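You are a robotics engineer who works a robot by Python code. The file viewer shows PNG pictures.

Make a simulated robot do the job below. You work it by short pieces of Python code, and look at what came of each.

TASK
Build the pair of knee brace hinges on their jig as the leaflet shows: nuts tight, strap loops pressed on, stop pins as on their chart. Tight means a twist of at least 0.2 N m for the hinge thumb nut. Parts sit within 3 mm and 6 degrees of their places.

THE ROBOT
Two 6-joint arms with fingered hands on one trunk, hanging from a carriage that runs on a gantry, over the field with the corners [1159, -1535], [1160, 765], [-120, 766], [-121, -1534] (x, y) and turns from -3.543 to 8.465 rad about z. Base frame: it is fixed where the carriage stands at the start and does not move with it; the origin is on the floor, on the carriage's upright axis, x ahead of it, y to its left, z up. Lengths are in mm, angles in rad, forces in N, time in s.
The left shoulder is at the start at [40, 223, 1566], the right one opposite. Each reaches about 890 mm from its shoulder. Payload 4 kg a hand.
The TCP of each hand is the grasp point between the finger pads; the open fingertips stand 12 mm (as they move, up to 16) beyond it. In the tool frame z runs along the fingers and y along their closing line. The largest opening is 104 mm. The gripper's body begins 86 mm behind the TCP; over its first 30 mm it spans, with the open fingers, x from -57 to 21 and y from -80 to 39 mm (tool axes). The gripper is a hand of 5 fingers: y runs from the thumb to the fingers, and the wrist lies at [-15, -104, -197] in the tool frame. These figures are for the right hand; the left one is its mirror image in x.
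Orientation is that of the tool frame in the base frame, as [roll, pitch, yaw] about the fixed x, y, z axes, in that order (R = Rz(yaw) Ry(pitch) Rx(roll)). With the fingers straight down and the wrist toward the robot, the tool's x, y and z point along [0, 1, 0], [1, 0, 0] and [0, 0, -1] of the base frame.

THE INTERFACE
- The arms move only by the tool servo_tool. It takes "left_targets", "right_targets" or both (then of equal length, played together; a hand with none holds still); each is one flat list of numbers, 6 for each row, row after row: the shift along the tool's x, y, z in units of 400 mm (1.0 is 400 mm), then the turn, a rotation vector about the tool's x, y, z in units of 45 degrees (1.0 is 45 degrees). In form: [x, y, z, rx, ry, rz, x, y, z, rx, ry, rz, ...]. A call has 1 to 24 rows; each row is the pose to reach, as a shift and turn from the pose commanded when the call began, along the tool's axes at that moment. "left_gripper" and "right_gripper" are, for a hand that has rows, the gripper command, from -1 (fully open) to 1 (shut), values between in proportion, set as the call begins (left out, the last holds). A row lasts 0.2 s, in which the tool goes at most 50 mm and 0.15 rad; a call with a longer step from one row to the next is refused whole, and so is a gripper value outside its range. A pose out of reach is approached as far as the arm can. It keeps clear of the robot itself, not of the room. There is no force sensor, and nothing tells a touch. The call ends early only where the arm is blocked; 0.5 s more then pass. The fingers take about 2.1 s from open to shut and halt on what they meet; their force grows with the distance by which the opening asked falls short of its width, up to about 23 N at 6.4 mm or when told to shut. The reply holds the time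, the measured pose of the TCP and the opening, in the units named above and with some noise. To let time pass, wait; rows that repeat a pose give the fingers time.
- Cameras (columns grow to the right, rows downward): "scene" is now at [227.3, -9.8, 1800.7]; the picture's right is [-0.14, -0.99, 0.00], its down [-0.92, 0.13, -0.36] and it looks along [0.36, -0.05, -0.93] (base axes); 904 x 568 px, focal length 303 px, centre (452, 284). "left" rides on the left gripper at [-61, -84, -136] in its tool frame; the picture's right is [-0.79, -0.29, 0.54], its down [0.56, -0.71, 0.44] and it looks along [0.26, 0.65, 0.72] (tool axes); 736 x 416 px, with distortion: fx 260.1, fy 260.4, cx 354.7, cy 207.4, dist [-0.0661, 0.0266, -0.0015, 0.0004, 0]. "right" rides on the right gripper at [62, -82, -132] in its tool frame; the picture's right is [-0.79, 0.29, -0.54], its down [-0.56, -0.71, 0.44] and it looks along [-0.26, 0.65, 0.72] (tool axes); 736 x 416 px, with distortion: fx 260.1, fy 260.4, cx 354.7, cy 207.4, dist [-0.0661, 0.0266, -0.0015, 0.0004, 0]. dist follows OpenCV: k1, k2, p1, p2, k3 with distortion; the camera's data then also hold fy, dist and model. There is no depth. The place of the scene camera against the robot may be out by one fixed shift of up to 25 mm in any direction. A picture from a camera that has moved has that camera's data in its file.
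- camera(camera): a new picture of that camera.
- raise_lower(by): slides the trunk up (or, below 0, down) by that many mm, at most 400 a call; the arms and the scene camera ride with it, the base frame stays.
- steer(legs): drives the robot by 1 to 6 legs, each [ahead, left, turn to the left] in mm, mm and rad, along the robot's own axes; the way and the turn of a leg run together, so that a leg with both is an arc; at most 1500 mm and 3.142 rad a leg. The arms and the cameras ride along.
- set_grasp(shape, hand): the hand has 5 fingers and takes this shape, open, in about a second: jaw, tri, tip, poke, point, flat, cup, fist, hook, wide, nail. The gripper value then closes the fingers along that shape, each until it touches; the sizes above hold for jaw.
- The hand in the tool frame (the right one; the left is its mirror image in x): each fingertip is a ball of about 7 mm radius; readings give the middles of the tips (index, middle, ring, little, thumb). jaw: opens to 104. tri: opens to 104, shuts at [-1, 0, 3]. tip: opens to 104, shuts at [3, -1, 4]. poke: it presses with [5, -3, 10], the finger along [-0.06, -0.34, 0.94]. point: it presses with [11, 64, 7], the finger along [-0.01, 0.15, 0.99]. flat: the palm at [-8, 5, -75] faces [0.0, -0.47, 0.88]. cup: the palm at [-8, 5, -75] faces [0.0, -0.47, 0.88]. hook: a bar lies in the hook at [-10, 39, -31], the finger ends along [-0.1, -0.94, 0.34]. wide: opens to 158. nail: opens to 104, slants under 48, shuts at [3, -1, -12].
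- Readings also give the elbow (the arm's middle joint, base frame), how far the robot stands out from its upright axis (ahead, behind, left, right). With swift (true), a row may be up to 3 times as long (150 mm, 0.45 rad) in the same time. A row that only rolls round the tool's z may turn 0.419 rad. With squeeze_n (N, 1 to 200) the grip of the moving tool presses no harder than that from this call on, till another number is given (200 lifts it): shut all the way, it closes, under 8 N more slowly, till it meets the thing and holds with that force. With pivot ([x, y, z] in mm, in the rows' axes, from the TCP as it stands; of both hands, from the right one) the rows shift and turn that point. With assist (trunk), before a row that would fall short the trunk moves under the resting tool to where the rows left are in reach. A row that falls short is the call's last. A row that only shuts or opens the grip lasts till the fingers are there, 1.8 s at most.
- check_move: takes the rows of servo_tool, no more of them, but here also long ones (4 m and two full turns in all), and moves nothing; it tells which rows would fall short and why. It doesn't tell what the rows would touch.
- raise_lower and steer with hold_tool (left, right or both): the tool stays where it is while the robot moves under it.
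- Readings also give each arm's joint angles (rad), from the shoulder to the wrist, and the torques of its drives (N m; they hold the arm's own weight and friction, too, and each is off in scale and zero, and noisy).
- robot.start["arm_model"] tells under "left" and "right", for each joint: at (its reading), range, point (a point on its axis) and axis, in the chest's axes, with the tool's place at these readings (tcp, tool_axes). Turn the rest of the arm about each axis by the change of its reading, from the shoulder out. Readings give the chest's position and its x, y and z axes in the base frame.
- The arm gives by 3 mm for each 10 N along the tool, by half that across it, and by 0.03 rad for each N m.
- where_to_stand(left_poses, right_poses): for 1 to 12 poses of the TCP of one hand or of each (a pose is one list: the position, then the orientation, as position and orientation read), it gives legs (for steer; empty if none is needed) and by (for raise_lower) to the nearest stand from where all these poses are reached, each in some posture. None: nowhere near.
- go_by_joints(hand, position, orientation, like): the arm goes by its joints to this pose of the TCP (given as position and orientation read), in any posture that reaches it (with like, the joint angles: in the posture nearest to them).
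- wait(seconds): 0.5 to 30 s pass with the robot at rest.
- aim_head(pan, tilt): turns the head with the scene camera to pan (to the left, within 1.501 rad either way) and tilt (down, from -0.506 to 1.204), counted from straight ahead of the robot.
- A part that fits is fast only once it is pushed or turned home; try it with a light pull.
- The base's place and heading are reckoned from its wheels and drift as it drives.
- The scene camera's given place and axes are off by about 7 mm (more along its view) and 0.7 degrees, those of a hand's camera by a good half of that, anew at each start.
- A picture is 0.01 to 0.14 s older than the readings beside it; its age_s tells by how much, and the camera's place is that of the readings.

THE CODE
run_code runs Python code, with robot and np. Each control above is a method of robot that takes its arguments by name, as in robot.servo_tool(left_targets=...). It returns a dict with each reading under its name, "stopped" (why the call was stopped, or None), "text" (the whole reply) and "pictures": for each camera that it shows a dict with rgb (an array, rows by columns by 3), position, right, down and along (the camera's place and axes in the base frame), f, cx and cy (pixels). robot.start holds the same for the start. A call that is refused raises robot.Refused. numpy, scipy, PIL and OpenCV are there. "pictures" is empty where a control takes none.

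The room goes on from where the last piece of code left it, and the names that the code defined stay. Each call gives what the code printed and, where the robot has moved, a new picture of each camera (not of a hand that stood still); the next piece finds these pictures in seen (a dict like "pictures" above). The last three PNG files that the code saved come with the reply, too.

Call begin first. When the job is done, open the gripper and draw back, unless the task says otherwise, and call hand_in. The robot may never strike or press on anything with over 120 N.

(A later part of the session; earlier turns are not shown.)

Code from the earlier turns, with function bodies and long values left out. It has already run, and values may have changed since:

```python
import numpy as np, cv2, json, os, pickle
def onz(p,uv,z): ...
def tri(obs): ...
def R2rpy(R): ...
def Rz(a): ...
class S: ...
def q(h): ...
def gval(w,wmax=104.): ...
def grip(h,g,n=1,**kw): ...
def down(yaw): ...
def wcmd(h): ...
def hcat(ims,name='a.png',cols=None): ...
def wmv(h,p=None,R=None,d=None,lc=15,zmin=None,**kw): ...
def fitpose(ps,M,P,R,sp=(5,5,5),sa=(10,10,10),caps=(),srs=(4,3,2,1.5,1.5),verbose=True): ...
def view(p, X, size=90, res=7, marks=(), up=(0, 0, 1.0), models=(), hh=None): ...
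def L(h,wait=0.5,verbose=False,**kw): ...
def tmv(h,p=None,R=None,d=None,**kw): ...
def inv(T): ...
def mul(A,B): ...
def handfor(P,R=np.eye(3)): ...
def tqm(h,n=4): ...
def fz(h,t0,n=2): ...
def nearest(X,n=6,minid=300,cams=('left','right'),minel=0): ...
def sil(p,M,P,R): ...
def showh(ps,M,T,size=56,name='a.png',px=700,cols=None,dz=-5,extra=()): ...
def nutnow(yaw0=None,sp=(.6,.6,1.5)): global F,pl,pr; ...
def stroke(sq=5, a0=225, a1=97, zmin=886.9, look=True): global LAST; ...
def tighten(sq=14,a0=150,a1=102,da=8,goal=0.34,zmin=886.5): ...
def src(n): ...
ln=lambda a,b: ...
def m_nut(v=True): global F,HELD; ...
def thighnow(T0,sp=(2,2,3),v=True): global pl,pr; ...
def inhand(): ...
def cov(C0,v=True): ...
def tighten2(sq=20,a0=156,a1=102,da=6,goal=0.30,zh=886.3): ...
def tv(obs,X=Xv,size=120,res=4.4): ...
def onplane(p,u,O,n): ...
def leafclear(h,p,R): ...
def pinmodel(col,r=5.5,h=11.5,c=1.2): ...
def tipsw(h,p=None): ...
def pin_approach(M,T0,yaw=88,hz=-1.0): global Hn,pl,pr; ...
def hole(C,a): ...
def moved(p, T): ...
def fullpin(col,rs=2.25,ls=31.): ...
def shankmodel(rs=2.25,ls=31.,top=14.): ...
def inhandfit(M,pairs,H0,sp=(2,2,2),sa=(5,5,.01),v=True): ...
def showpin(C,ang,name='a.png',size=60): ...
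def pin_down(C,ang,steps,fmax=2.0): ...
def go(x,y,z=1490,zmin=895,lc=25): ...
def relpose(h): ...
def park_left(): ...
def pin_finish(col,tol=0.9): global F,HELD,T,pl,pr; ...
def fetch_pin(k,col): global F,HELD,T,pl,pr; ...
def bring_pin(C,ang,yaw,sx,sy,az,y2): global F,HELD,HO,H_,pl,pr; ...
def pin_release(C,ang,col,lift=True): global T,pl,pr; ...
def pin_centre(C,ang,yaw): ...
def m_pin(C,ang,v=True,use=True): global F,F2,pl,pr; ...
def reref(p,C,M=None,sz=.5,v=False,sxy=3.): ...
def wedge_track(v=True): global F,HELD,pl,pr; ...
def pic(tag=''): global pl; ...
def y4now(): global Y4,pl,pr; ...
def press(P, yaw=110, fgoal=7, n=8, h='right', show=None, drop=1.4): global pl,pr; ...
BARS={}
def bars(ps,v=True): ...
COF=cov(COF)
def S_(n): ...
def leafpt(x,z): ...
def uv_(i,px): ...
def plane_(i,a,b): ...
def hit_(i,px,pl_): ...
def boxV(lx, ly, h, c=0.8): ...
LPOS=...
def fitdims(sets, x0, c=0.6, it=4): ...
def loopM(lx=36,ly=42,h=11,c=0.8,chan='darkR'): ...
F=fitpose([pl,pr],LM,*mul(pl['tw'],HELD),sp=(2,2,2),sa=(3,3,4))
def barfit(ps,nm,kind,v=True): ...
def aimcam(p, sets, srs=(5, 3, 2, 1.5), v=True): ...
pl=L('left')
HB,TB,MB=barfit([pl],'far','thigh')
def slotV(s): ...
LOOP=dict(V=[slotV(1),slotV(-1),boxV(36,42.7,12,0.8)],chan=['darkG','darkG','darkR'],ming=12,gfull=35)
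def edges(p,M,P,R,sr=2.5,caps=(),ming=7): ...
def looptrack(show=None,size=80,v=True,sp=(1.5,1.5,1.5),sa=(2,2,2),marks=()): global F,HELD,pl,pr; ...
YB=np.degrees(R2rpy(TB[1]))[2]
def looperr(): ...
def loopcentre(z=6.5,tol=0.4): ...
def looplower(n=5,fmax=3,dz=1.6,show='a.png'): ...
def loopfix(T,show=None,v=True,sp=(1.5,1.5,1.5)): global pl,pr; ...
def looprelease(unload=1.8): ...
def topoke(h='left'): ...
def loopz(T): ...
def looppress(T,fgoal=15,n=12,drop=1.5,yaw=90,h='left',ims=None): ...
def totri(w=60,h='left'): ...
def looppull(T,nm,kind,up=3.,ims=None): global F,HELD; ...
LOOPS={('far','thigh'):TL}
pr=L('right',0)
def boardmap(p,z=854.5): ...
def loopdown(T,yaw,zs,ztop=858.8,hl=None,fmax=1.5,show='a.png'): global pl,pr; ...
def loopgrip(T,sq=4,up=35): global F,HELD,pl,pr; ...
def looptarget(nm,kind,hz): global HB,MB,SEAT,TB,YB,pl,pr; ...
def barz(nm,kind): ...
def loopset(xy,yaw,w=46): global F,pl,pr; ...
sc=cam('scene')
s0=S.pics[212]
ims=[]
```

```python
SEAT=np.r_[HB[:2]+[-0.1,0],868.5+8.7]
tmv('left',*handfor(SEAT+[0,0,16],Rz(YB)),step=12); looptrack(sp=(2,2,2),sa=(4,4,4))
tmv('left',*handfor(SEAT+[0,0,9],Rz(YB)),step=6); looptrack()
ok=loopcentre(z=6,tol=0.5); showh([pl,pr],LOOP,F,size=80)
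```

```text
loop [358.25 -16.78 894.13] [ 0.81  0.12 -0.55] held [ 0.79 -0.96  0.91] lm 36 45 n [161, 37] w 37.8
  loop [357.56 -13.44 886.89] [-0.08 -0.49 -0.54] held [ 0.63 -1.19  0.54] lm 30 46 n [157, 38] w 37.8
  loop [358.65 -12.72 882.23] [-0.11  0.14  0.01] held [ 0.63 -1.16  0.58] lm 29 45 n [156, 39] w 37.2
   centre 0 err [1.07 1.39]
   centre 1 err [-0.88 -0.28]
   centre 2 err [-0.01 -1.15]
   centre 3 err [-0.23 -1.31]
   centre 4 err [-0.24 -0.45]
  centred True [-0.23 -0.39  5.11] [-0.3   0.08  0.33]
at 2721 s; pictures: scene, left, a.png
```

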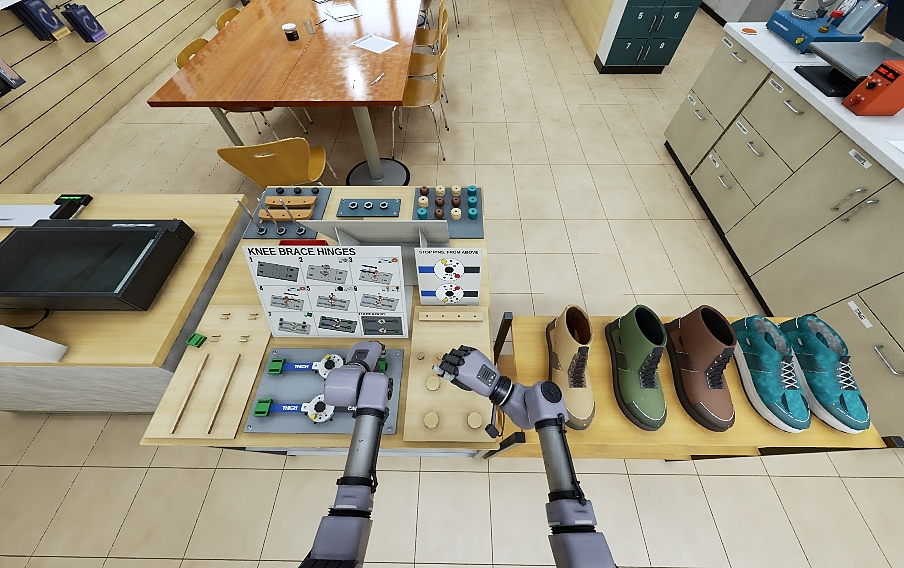

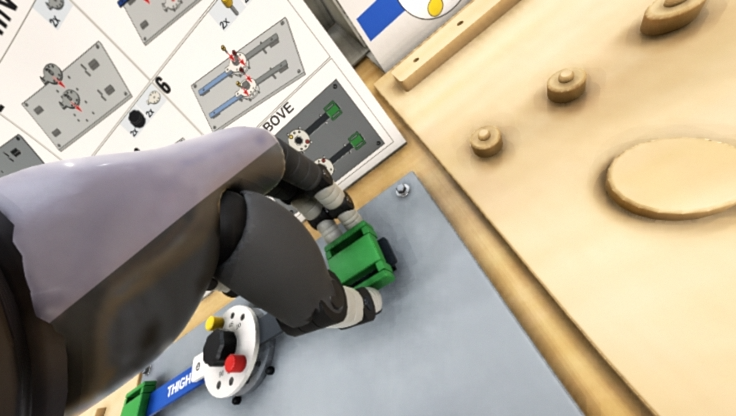

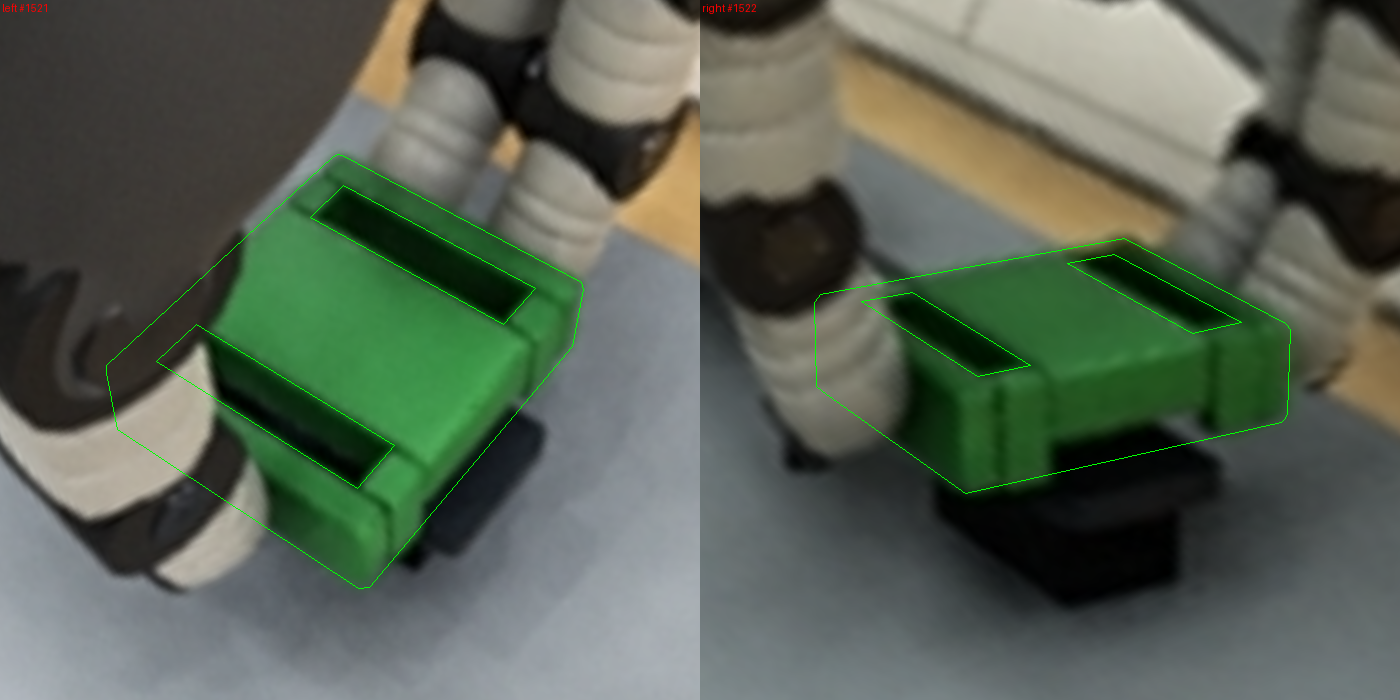

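```python
t0=looplower(n=5,fmax=2.5,dz=1.5); print(S.r['left_width'])
```

```text
0 loop-seat [-0.49 -0.76  3.28] [-0.13  0.12  0.12] held z 0.7 f [ 0.12 -0.03  0.06]
    1 loop-seat [-0.15 -0.43  1.96] [-0.78  0.36  0.19] held z 0.3 f [-0.12 -0.03 -0.14]
    2 loop-seat [-0.14  0.74 -0.34] [-0.72  0.34  0.27] held z 0.8 f [ 0.23 -0.34  0.79]
37.4
at 2729 s; pictures: scene, left, a.png
```

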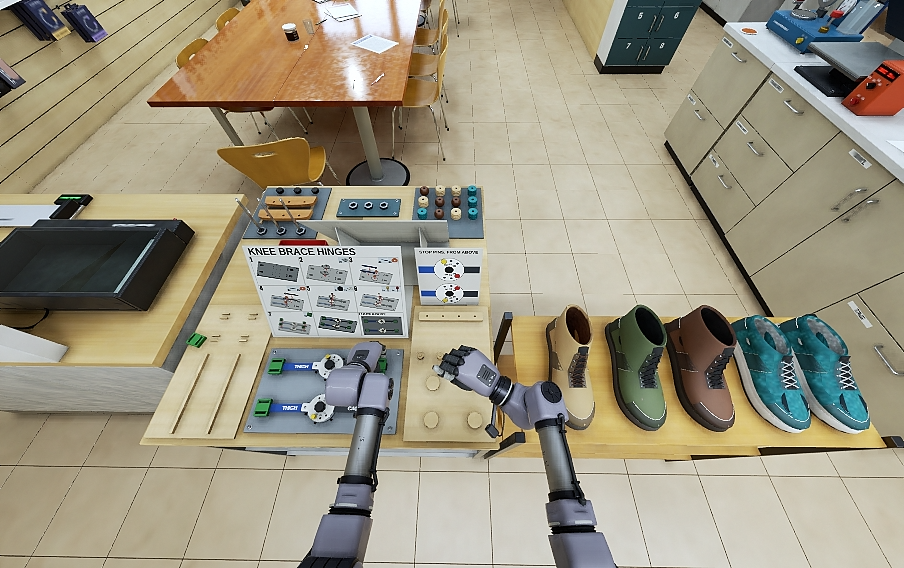

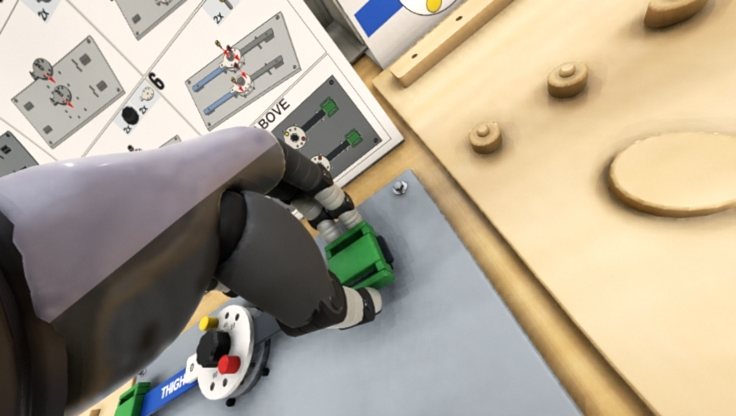

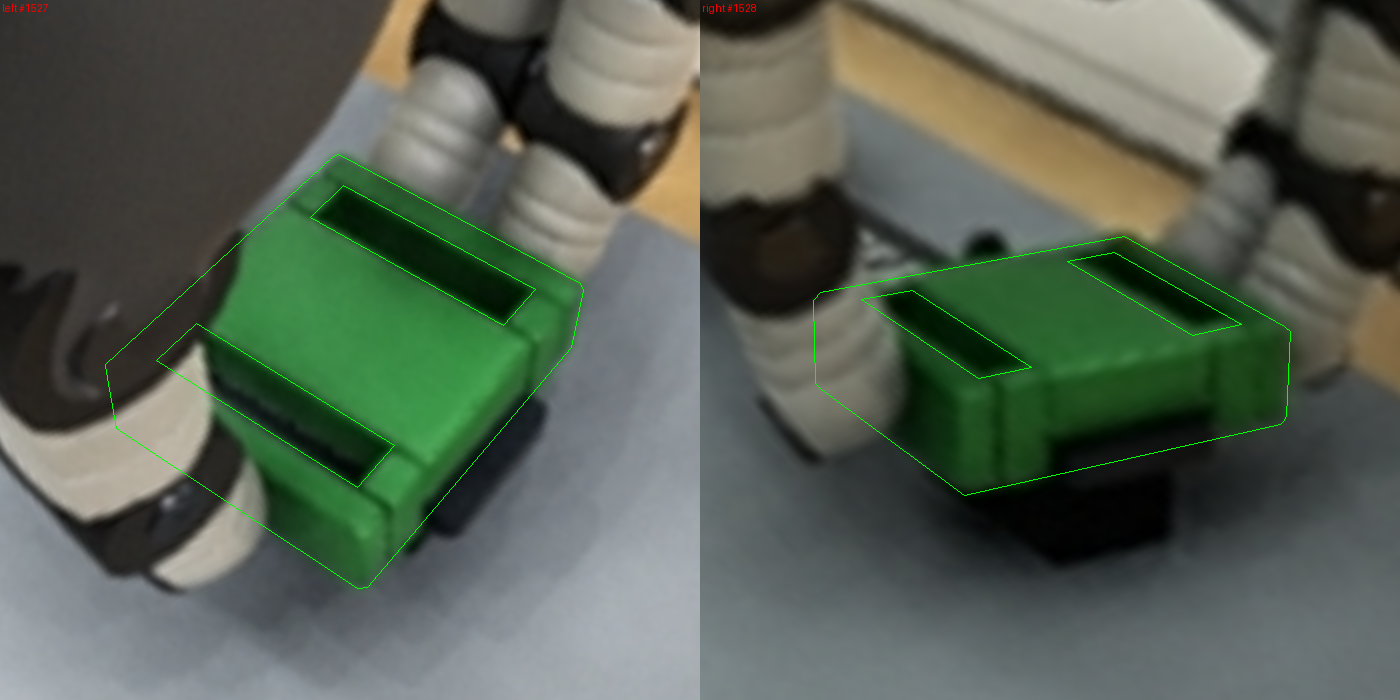

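```python
TL=looprelease(unload=0.)
wmv('left',d=[0,0,22],step=12); topoke()
ims=[]; looppress(TL,fgoal=16,n=12,ims=ims); hcat(ims,'b.png'); TL=loopfix(TL)
```

```text
open 59.7
  loop-seat [-0.15  0.39  0.01] [-0.31 -0.51 -0.46] lm 39 43 n [221, 46]
    before z -0.13
    0 tip-top [ 1.11 -0.09  2.28] force [ 0.09 -0.1   0.07] loop z -0.22 [ 1.26 -0.01]
    1 tip-top [ 0.58 -0.2   0.26] force [ 0.54 -1.06  3.48] loop z -0.03 [ 0.87 -0.5 ]
    2 tip-top [ 1.23 -0.56 -0.07] force [ 0.77 -1.7   5.37] loop z -0.06 [ 1.12 -0.22]
    3 tip-top [0.04 1.02 0.55] force [ 1.88 -1.88  7.24] loop z -0.00 [ 1.33 -0.24]
    4 tip-top [0.5  0.62 1.  ] force [ 1.45 -2.81 11.76] loop z -0.10 [ 1.42 -0.05]
    5 tip-top [1.52 2.19 0.13] force [ 1.96 -3.84 14.86] loop z -0.01 [ 1.28 -0.18]
    6 tip-top [-0.21  3.05  1.13] force [ 2.15 -3.61 16.14] loop z -0.12 [ 1.61 -0.15]
    after z 0.05
  loop-seat [-0.66  1.47 -0.05] [ 0.01 -0.19  0.22] lm 41 48 n [178, 46]
at 2755 s; pictures: scene, left, a.png, b.png
```

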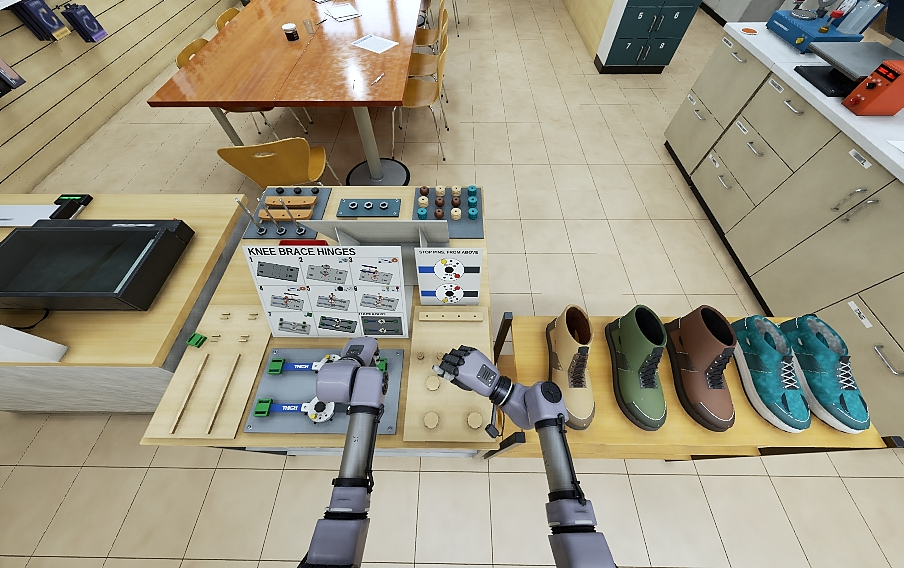

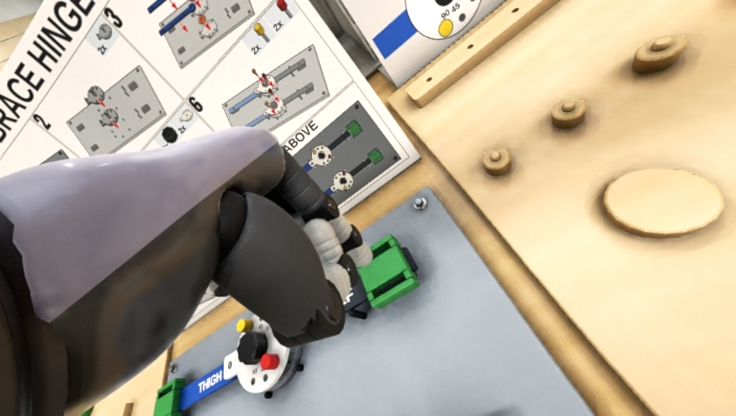

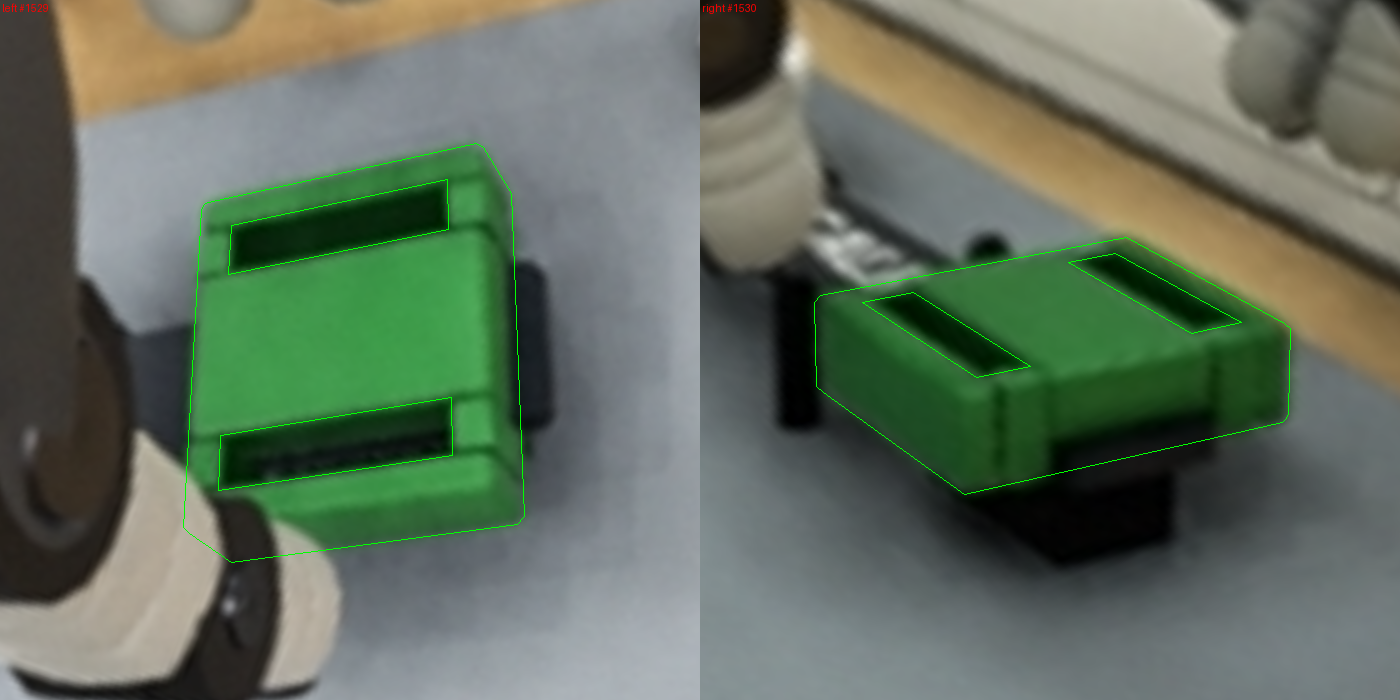

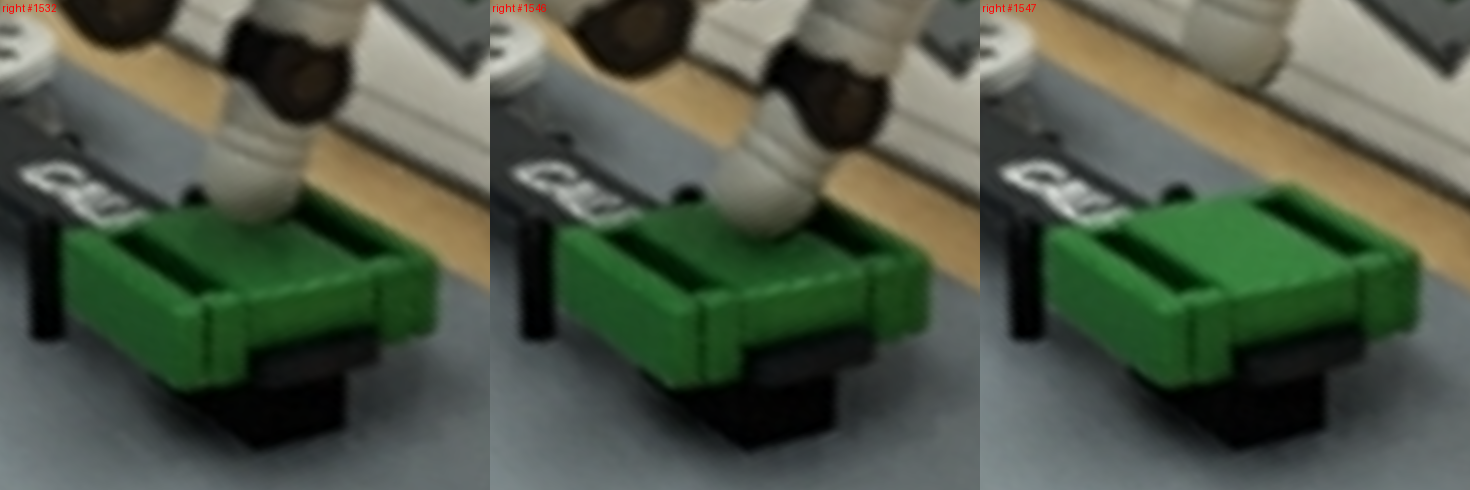

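```python
HL=np.array([0.3,-1.7,0.])
wmv('left',d=[0,0,15],step=12); totri()
ims=[]; looppull(TL,'far','calf',up=2.8,ims=ims); hcat(ims,'b.png')
```

```text
centre 0 err [-1.23 -0.55]
   centre 1 err [-0.19 -0.33]
   pull 0 loop [-0.71  1.   -0.27] bar at hole z 868.65 loop-bar 8.28 f [0. 0. 0.]
   pull 1 loop [-0.68  1.18  1.21] bar at hole z 870.24 loop-bar 8.17 f [-0.18  0.1  -1.23]
   pull 2 loop [-0.43  0.19  2.03] bar at hole z 870.20 loop-bar 9.03 f [-0.83 -0.15 -0.55]
   back [-0.15  0.43  0.06] [ 0.08 -0.03  0.34]
at 2775 s; pictures: scene, left, b.png
```

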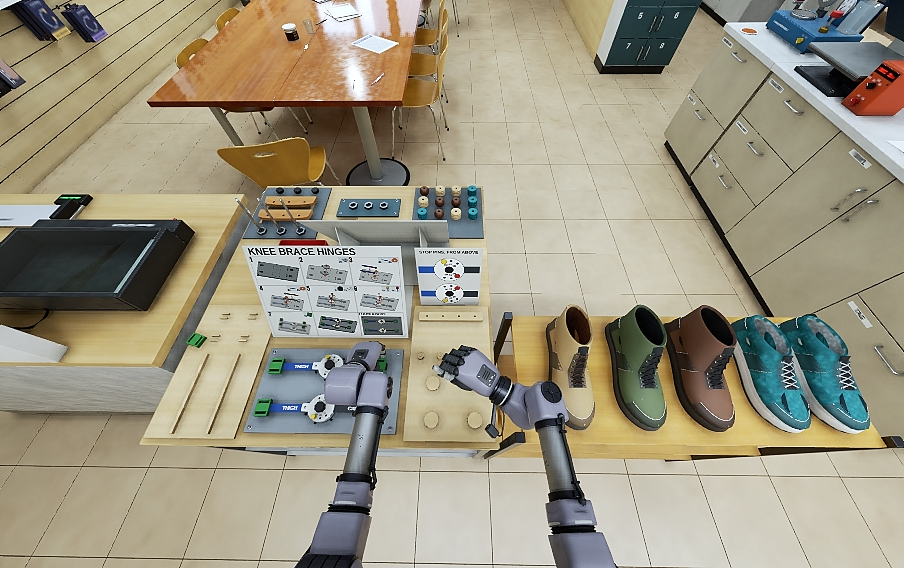

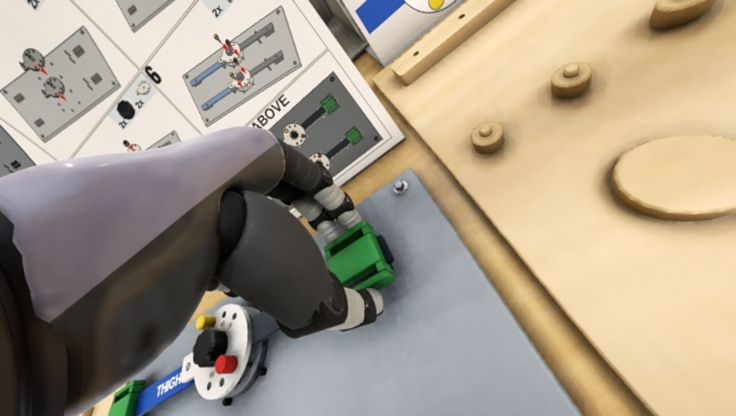

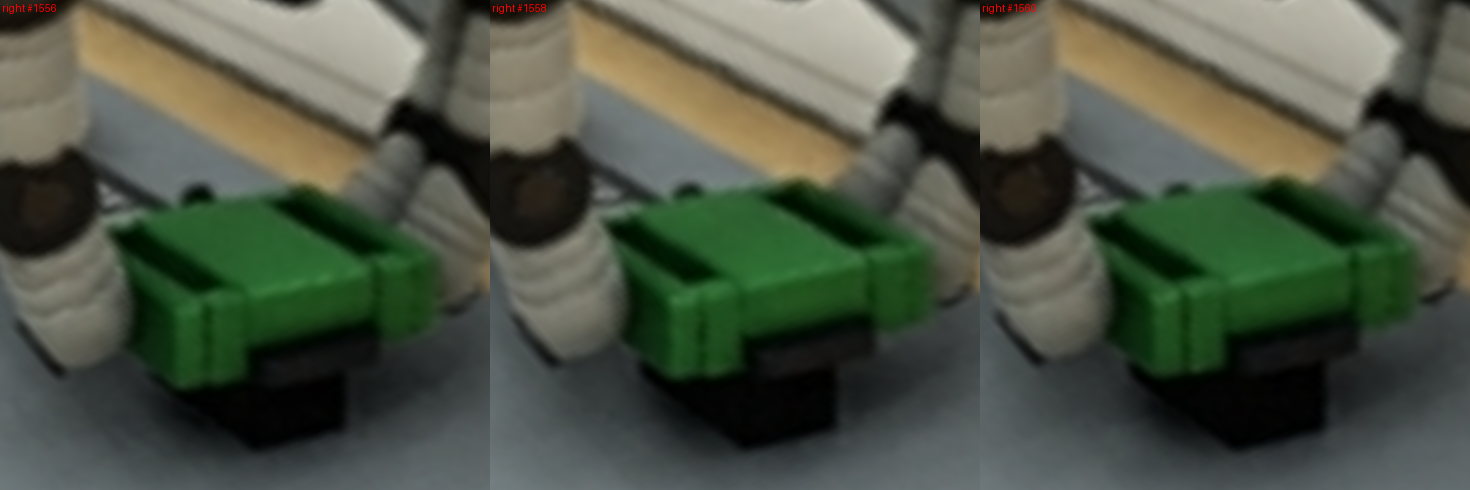

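```python
TL=looprelease(unload=0.); LOOPS[('far','calf')]=TL; print(TL[0]); COF=cov(COF)
wmv('left',[325,-70,960],down(90)); go(170,-432)
print(wcmd('left')[0],leafclear('right',*wcmd('right')))
wmv('left',[-225,110,945],down(72),zmin=905); p2=L('left')
LPOS['D']=fitpose([p2],LOOP,np.r_[LPOS['D'][0][:2],858.8],Rz(71.8),sp=(5,5,.3),sa=(.3,.3,8),srs=(5,3,2,1.5))
mk=[(np.array([[x,0,896],[x,200,896]]),c) for x,c in((-271,(255,0,0)),)]+[(np.array([[-271,0,864],[-271,200,864]]),(255,0,0))]
hcat([view(p2,[-240,70,870],140,5,marks=mk+sil(p2,LOOP,*LPOS['D']))],'b.png')
```

```text
open 60.5
  loop-seat [-0.14  0.29  0.13] [-0.41 -0.37 -0.3 ] lm 34 43 n [229, 45]
[358.02 -13.59 877.33]
      cover [220.57 -14.13 872.71] [ 0.15 -0.1  -0.95] n 203 res 0.28
stand [ 172.79 -434.45 1492.73] hd 89.65
RELOC FAILED
[-102.1    26.1   960.93] 69.05536988780759
fit P [-218.39   68.7   859.12] tilt/yaw [-0.   -0.11 71.78] sd [0.04 0.06 0.19 0.25 0.23 0.11] n [283] med 0.16
at 2786 s; pictures: scene, right, left, a.png, b.png
```

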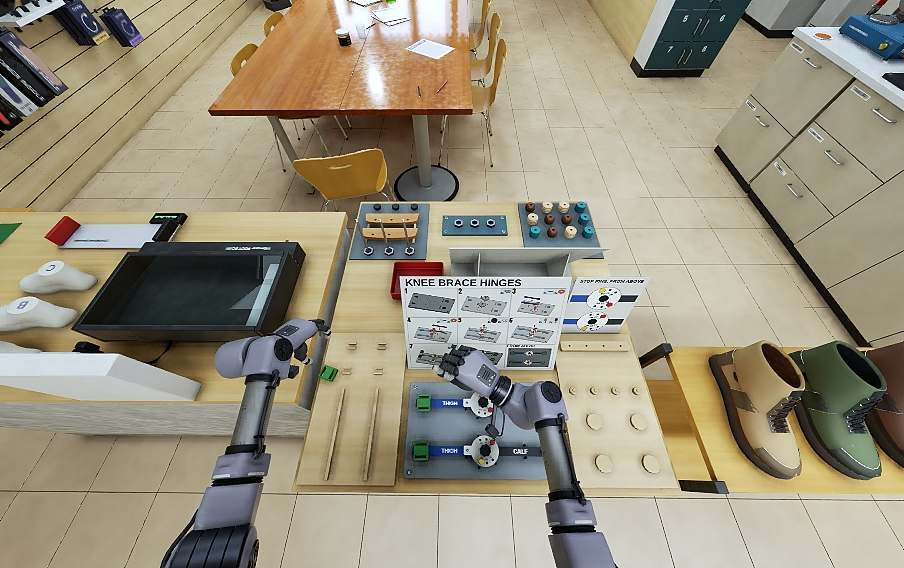

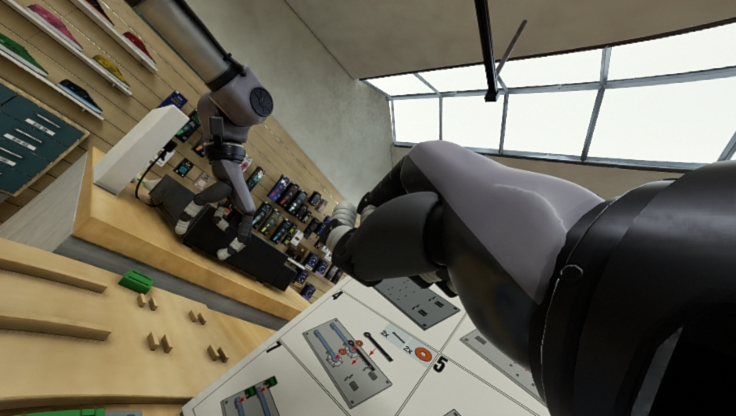

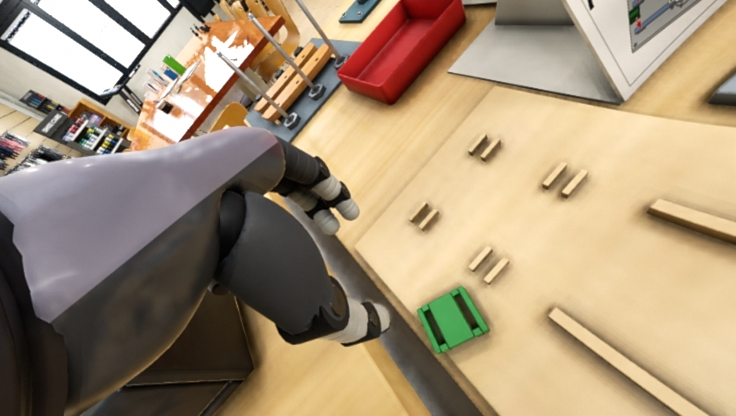

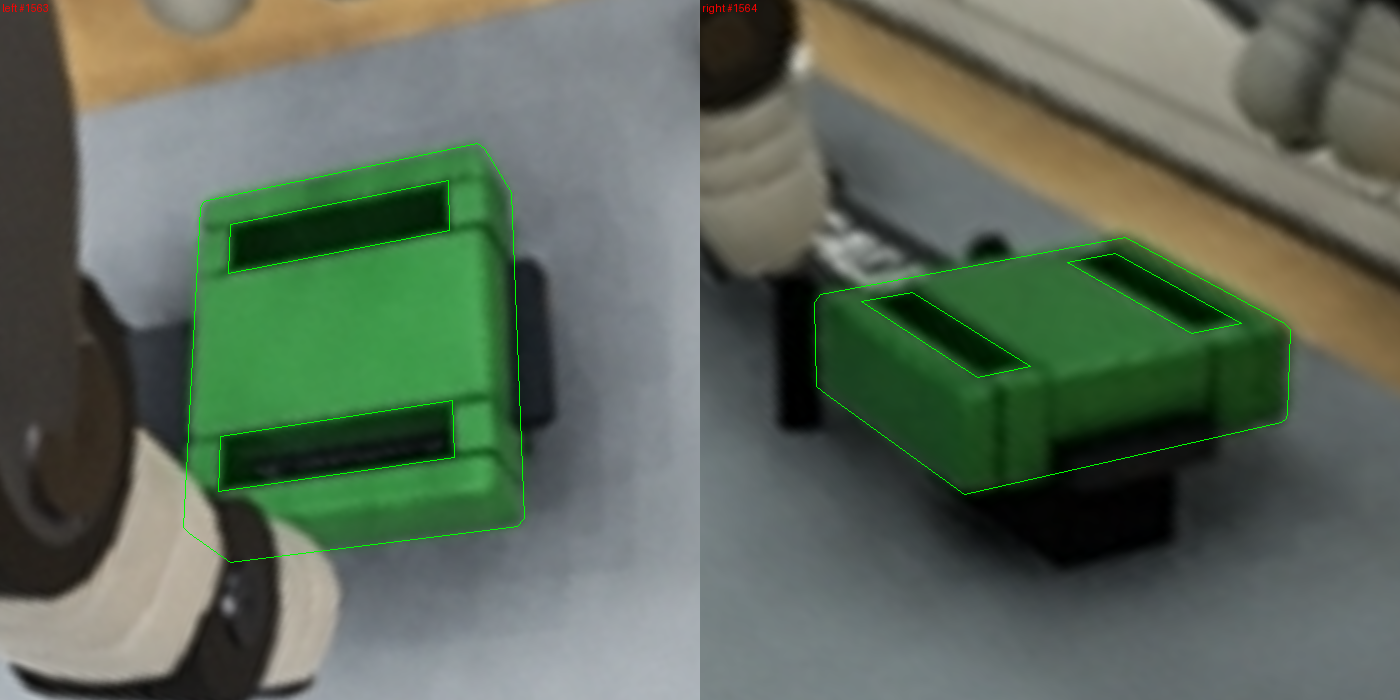

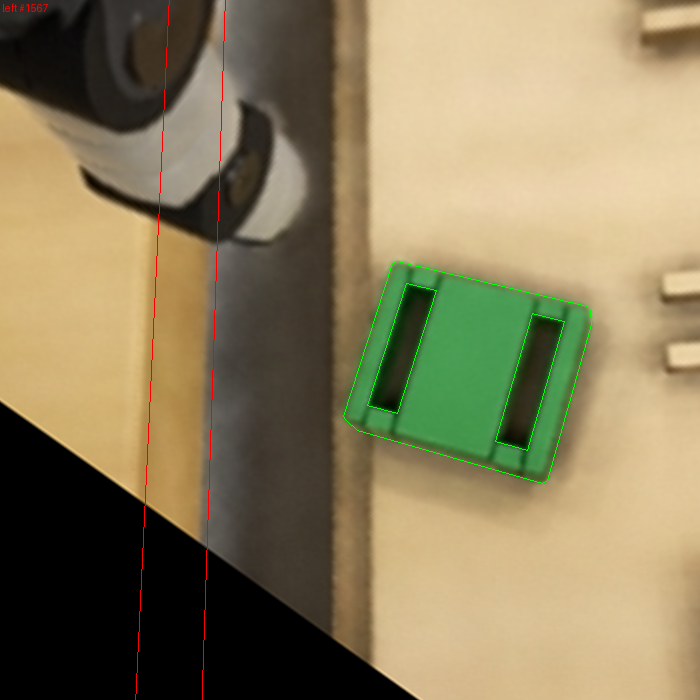

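```python
wmv('left',[-208,66,935],down(72),zmin=905); grip('left',gval(48),n=6); print(S.r['left_width'])
TD=loopdown(LPOS['D'],71.8,[895,878,866,863.5,862,860.8],hl=[6.5,-1.5,0],fmax=1.5)
hcat([view(pr,[-240,70,890],150,5)],'b.png')
```

```text
47.4
 z 895 loop [-219.15   69.48  859.35] yaw 71.8 in hand [ 6.16 -1.15 36.8 ] f [0. 0. 0.]
 z 878 loop [-217.9    68.64  859.23] yaw 71.8 in hand [ 5.58 -2.26 19.82] f [0. 0. 0.]
 z 866 loop [-218.12   68.98  859.15] yaw 71.7 in hand [ 7.65 -1.52  7.9 ] f [ 0.03  0.24 -0.26]
 z 863.5 loop [-216.9    69.18  859.11] yaw 71.6 in hand [ 7.42 -1.55  5.14] f [-0.28  0.45 -0.54]
 z 862 loop [-218.71   70.09  859.21] yaw 71.6 in hand [ 7.67 -1.09  4.84] f [-0.17  0.57 -0.6 ]
 z 860.8 loop [-218.96   69.64  859.07] yaw 71.6 in hand [ 7.34 -1.67  2.88] f [ 0.08 -0.12  0.54]
at 2802 s; pictures: scene, left, a.png, b.png
```

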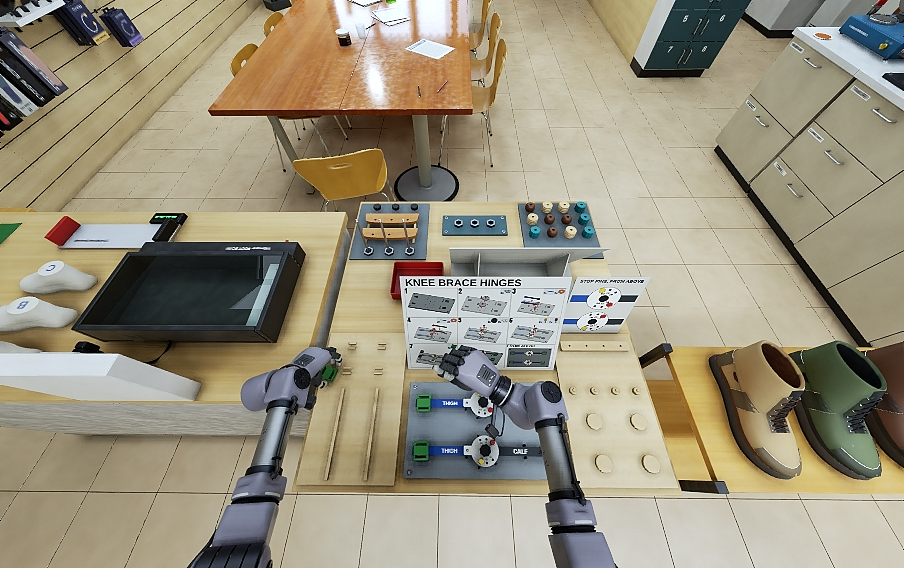

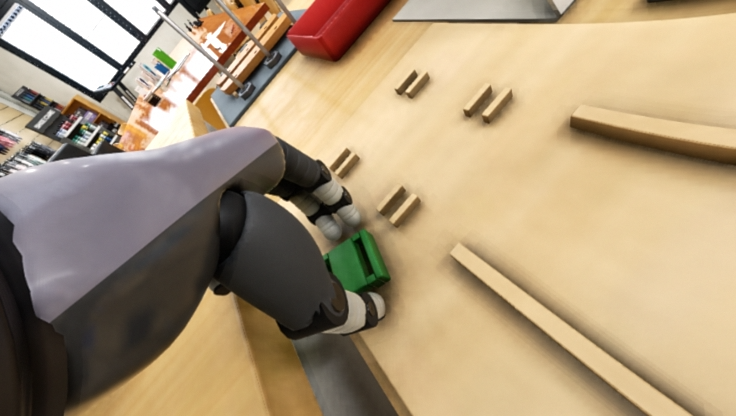

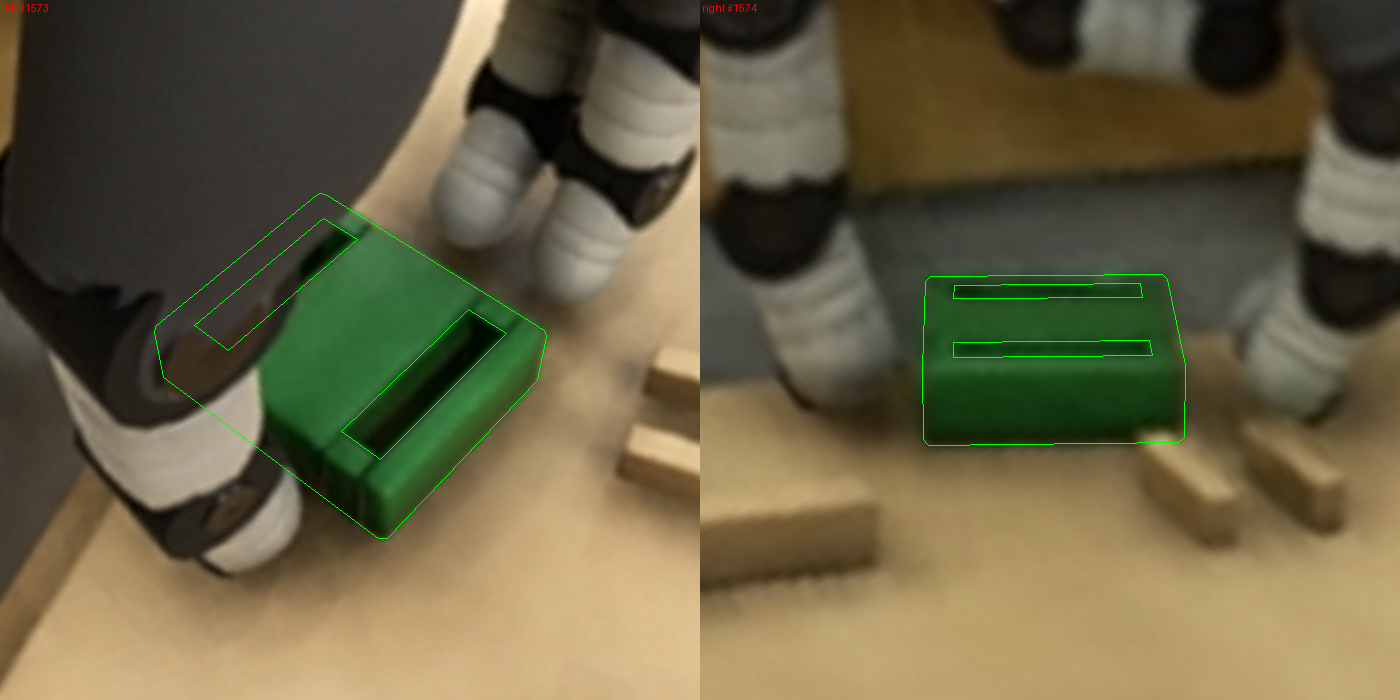

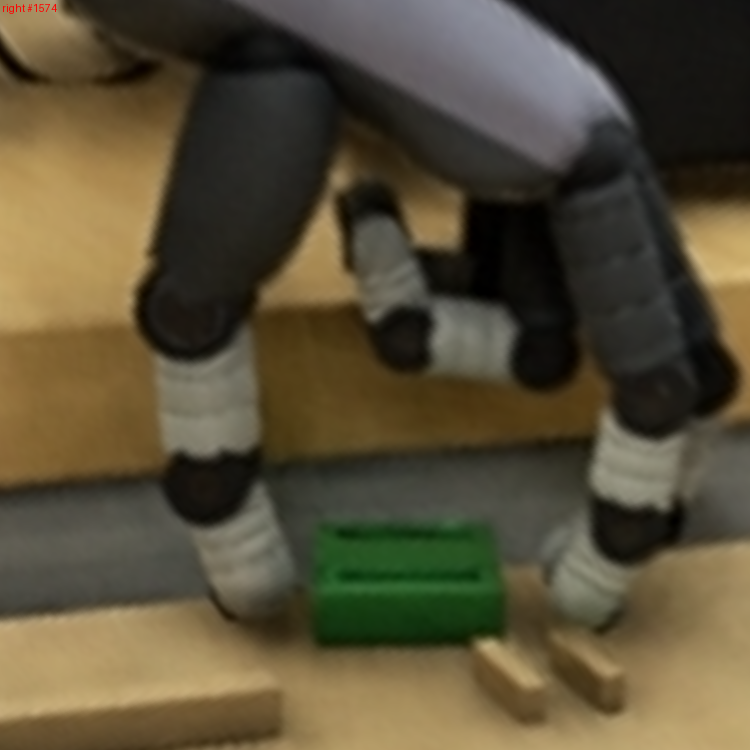

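```python
t0=tqm('left',2); wmv('left',d=[-1.3,0.4,-1.4],step=2); print(fz('left',t0,2)[0]); pl=L('left',0)
TD=fitpose([pl],LOOP,np.r_[TD[0][:2],858.9],Rz(71.7),sp=(3,3,.2),sa=(.2,.2,3),verbose=False); print(mul(inv(pl['tw']),TD)[0])
loopgrip(TD,sq=4,up=30)
```

```text
[0.6  0.01 2.92]
[ 6.43 -1.57  2.12]
width 30.2 [[-7.1, 19.2, 4.1], [9.6, 20.6, 4.1], [-0.1, -28.2, 3.2]]
 held [ 5.38 -3.42  1.56] [-0.3  -0.32 90.84]
 held [ 5.58 -2.01  1.64] [-0.65  0.4  90.76] width 29.8
at 2808 s; pictures: scene, left, a.png
```

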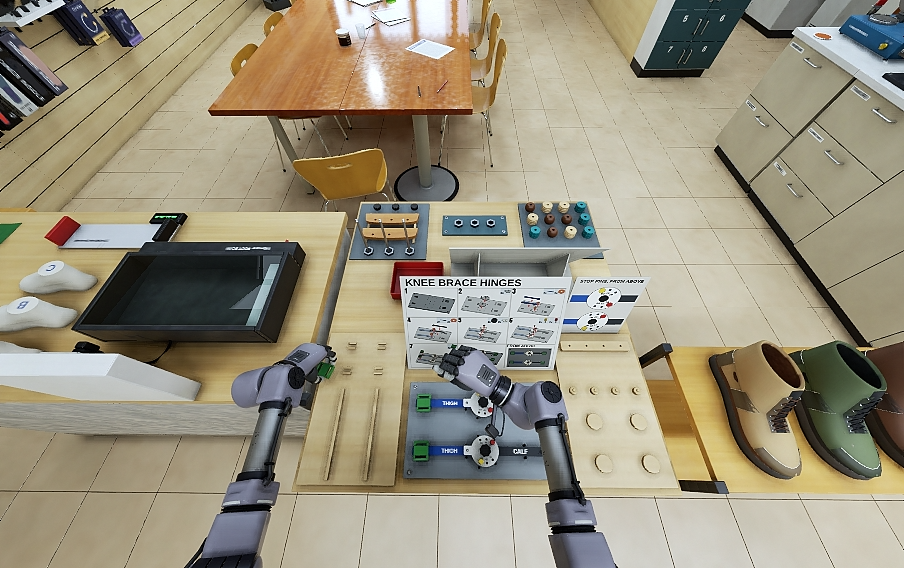

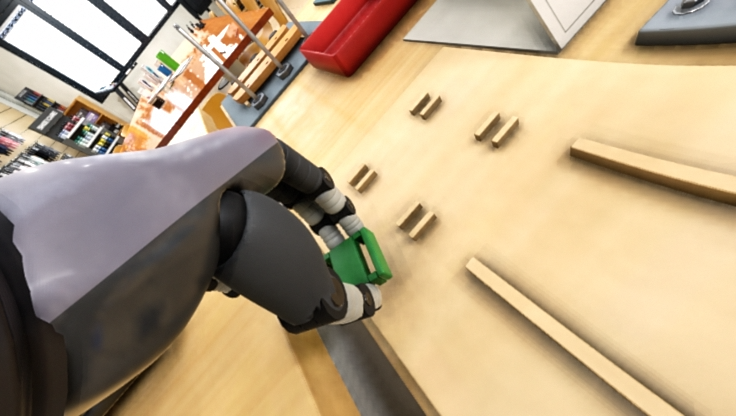

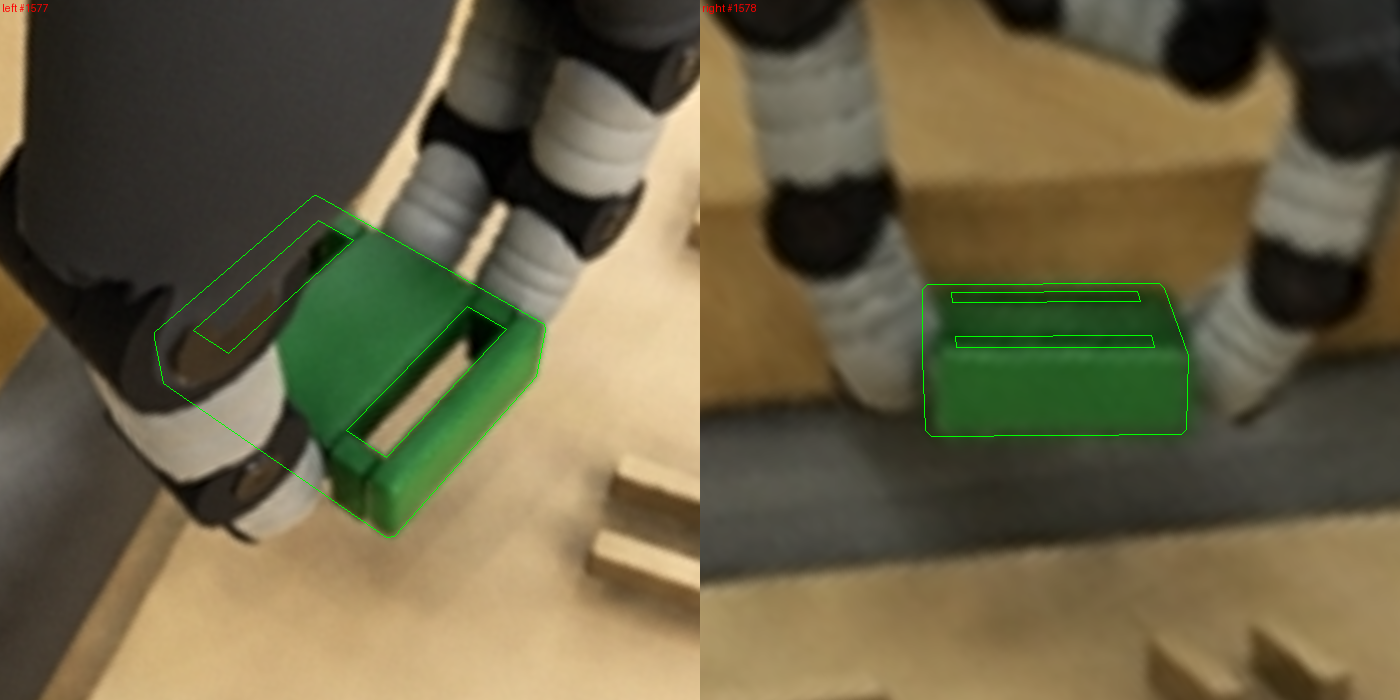

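```python
wmv('left',[-150,95,892],down(65))
TD=loopset([-118,111],22.5)
wmv('left',d=[0,0,14],step=8); yD=np.degrees(R2rpy(TD[1]))[2]+90
wmv('left',[-117,109,899],down(65),zmin=878); wmv('left',[-117,109,899],down(yD),zmin=878); grip('left',gval(55),n=6)
TD=loopdown(TD,yD,[880,868,863.5,862,860.6],hl=[0.6,-1.2,0],fmax=1.4,show='b.png')
```

```text
0 [-116.7   111.59  861.6 ] [0.06 0.22 0.04]
    1 [-116.75  111.45  860.53] [ 0.02 -0.01 -0.01]
    2 [-116.82  111.51  859.62] [ 0.07  0.09 -0.17]
    3 [-117.24  112.46  858.9 ] [-0.31  0.13  2.57]
fit P [-114.21  113.48  858.92] tilt/yaw [-0.09 -0.14 24.81] sd [0.09 0.11 0.2  0.18 0.23 0.14] n [194] med 0.11
 z 880 loop [-116.2   113.66  859.24] yaw 24.6 in hand [ 2.93 -1.14 21.9 ] f [0. 0. 0.]
 z 868 loop [-114.81  113.37  858.72] yaw 24.6 in hand [ 0.57 -2.21  8.91] f [0. 0. 0.]
 z 863.5 loop [-115.23  112.81  858.93] yaw 24.6 in hand [ 2.99 -0.71  4.7 ] f [ 0.18 -0.22  0.15]
 z 862 loop [-114.55  114.25  858.59] yaw 24.6 in hand [ 1.62 -1.52  2.44] f [-0.03  0.1  -0.31]
 z 860.6 loop [-116.69  113.62  859.3 ] yaw 24.5 in hand [ 2.27 -0.7   2.13] f [ 0.17 -0.54  1.02]
at 2840 s; pictures: scene, left, a.png, b.png
```

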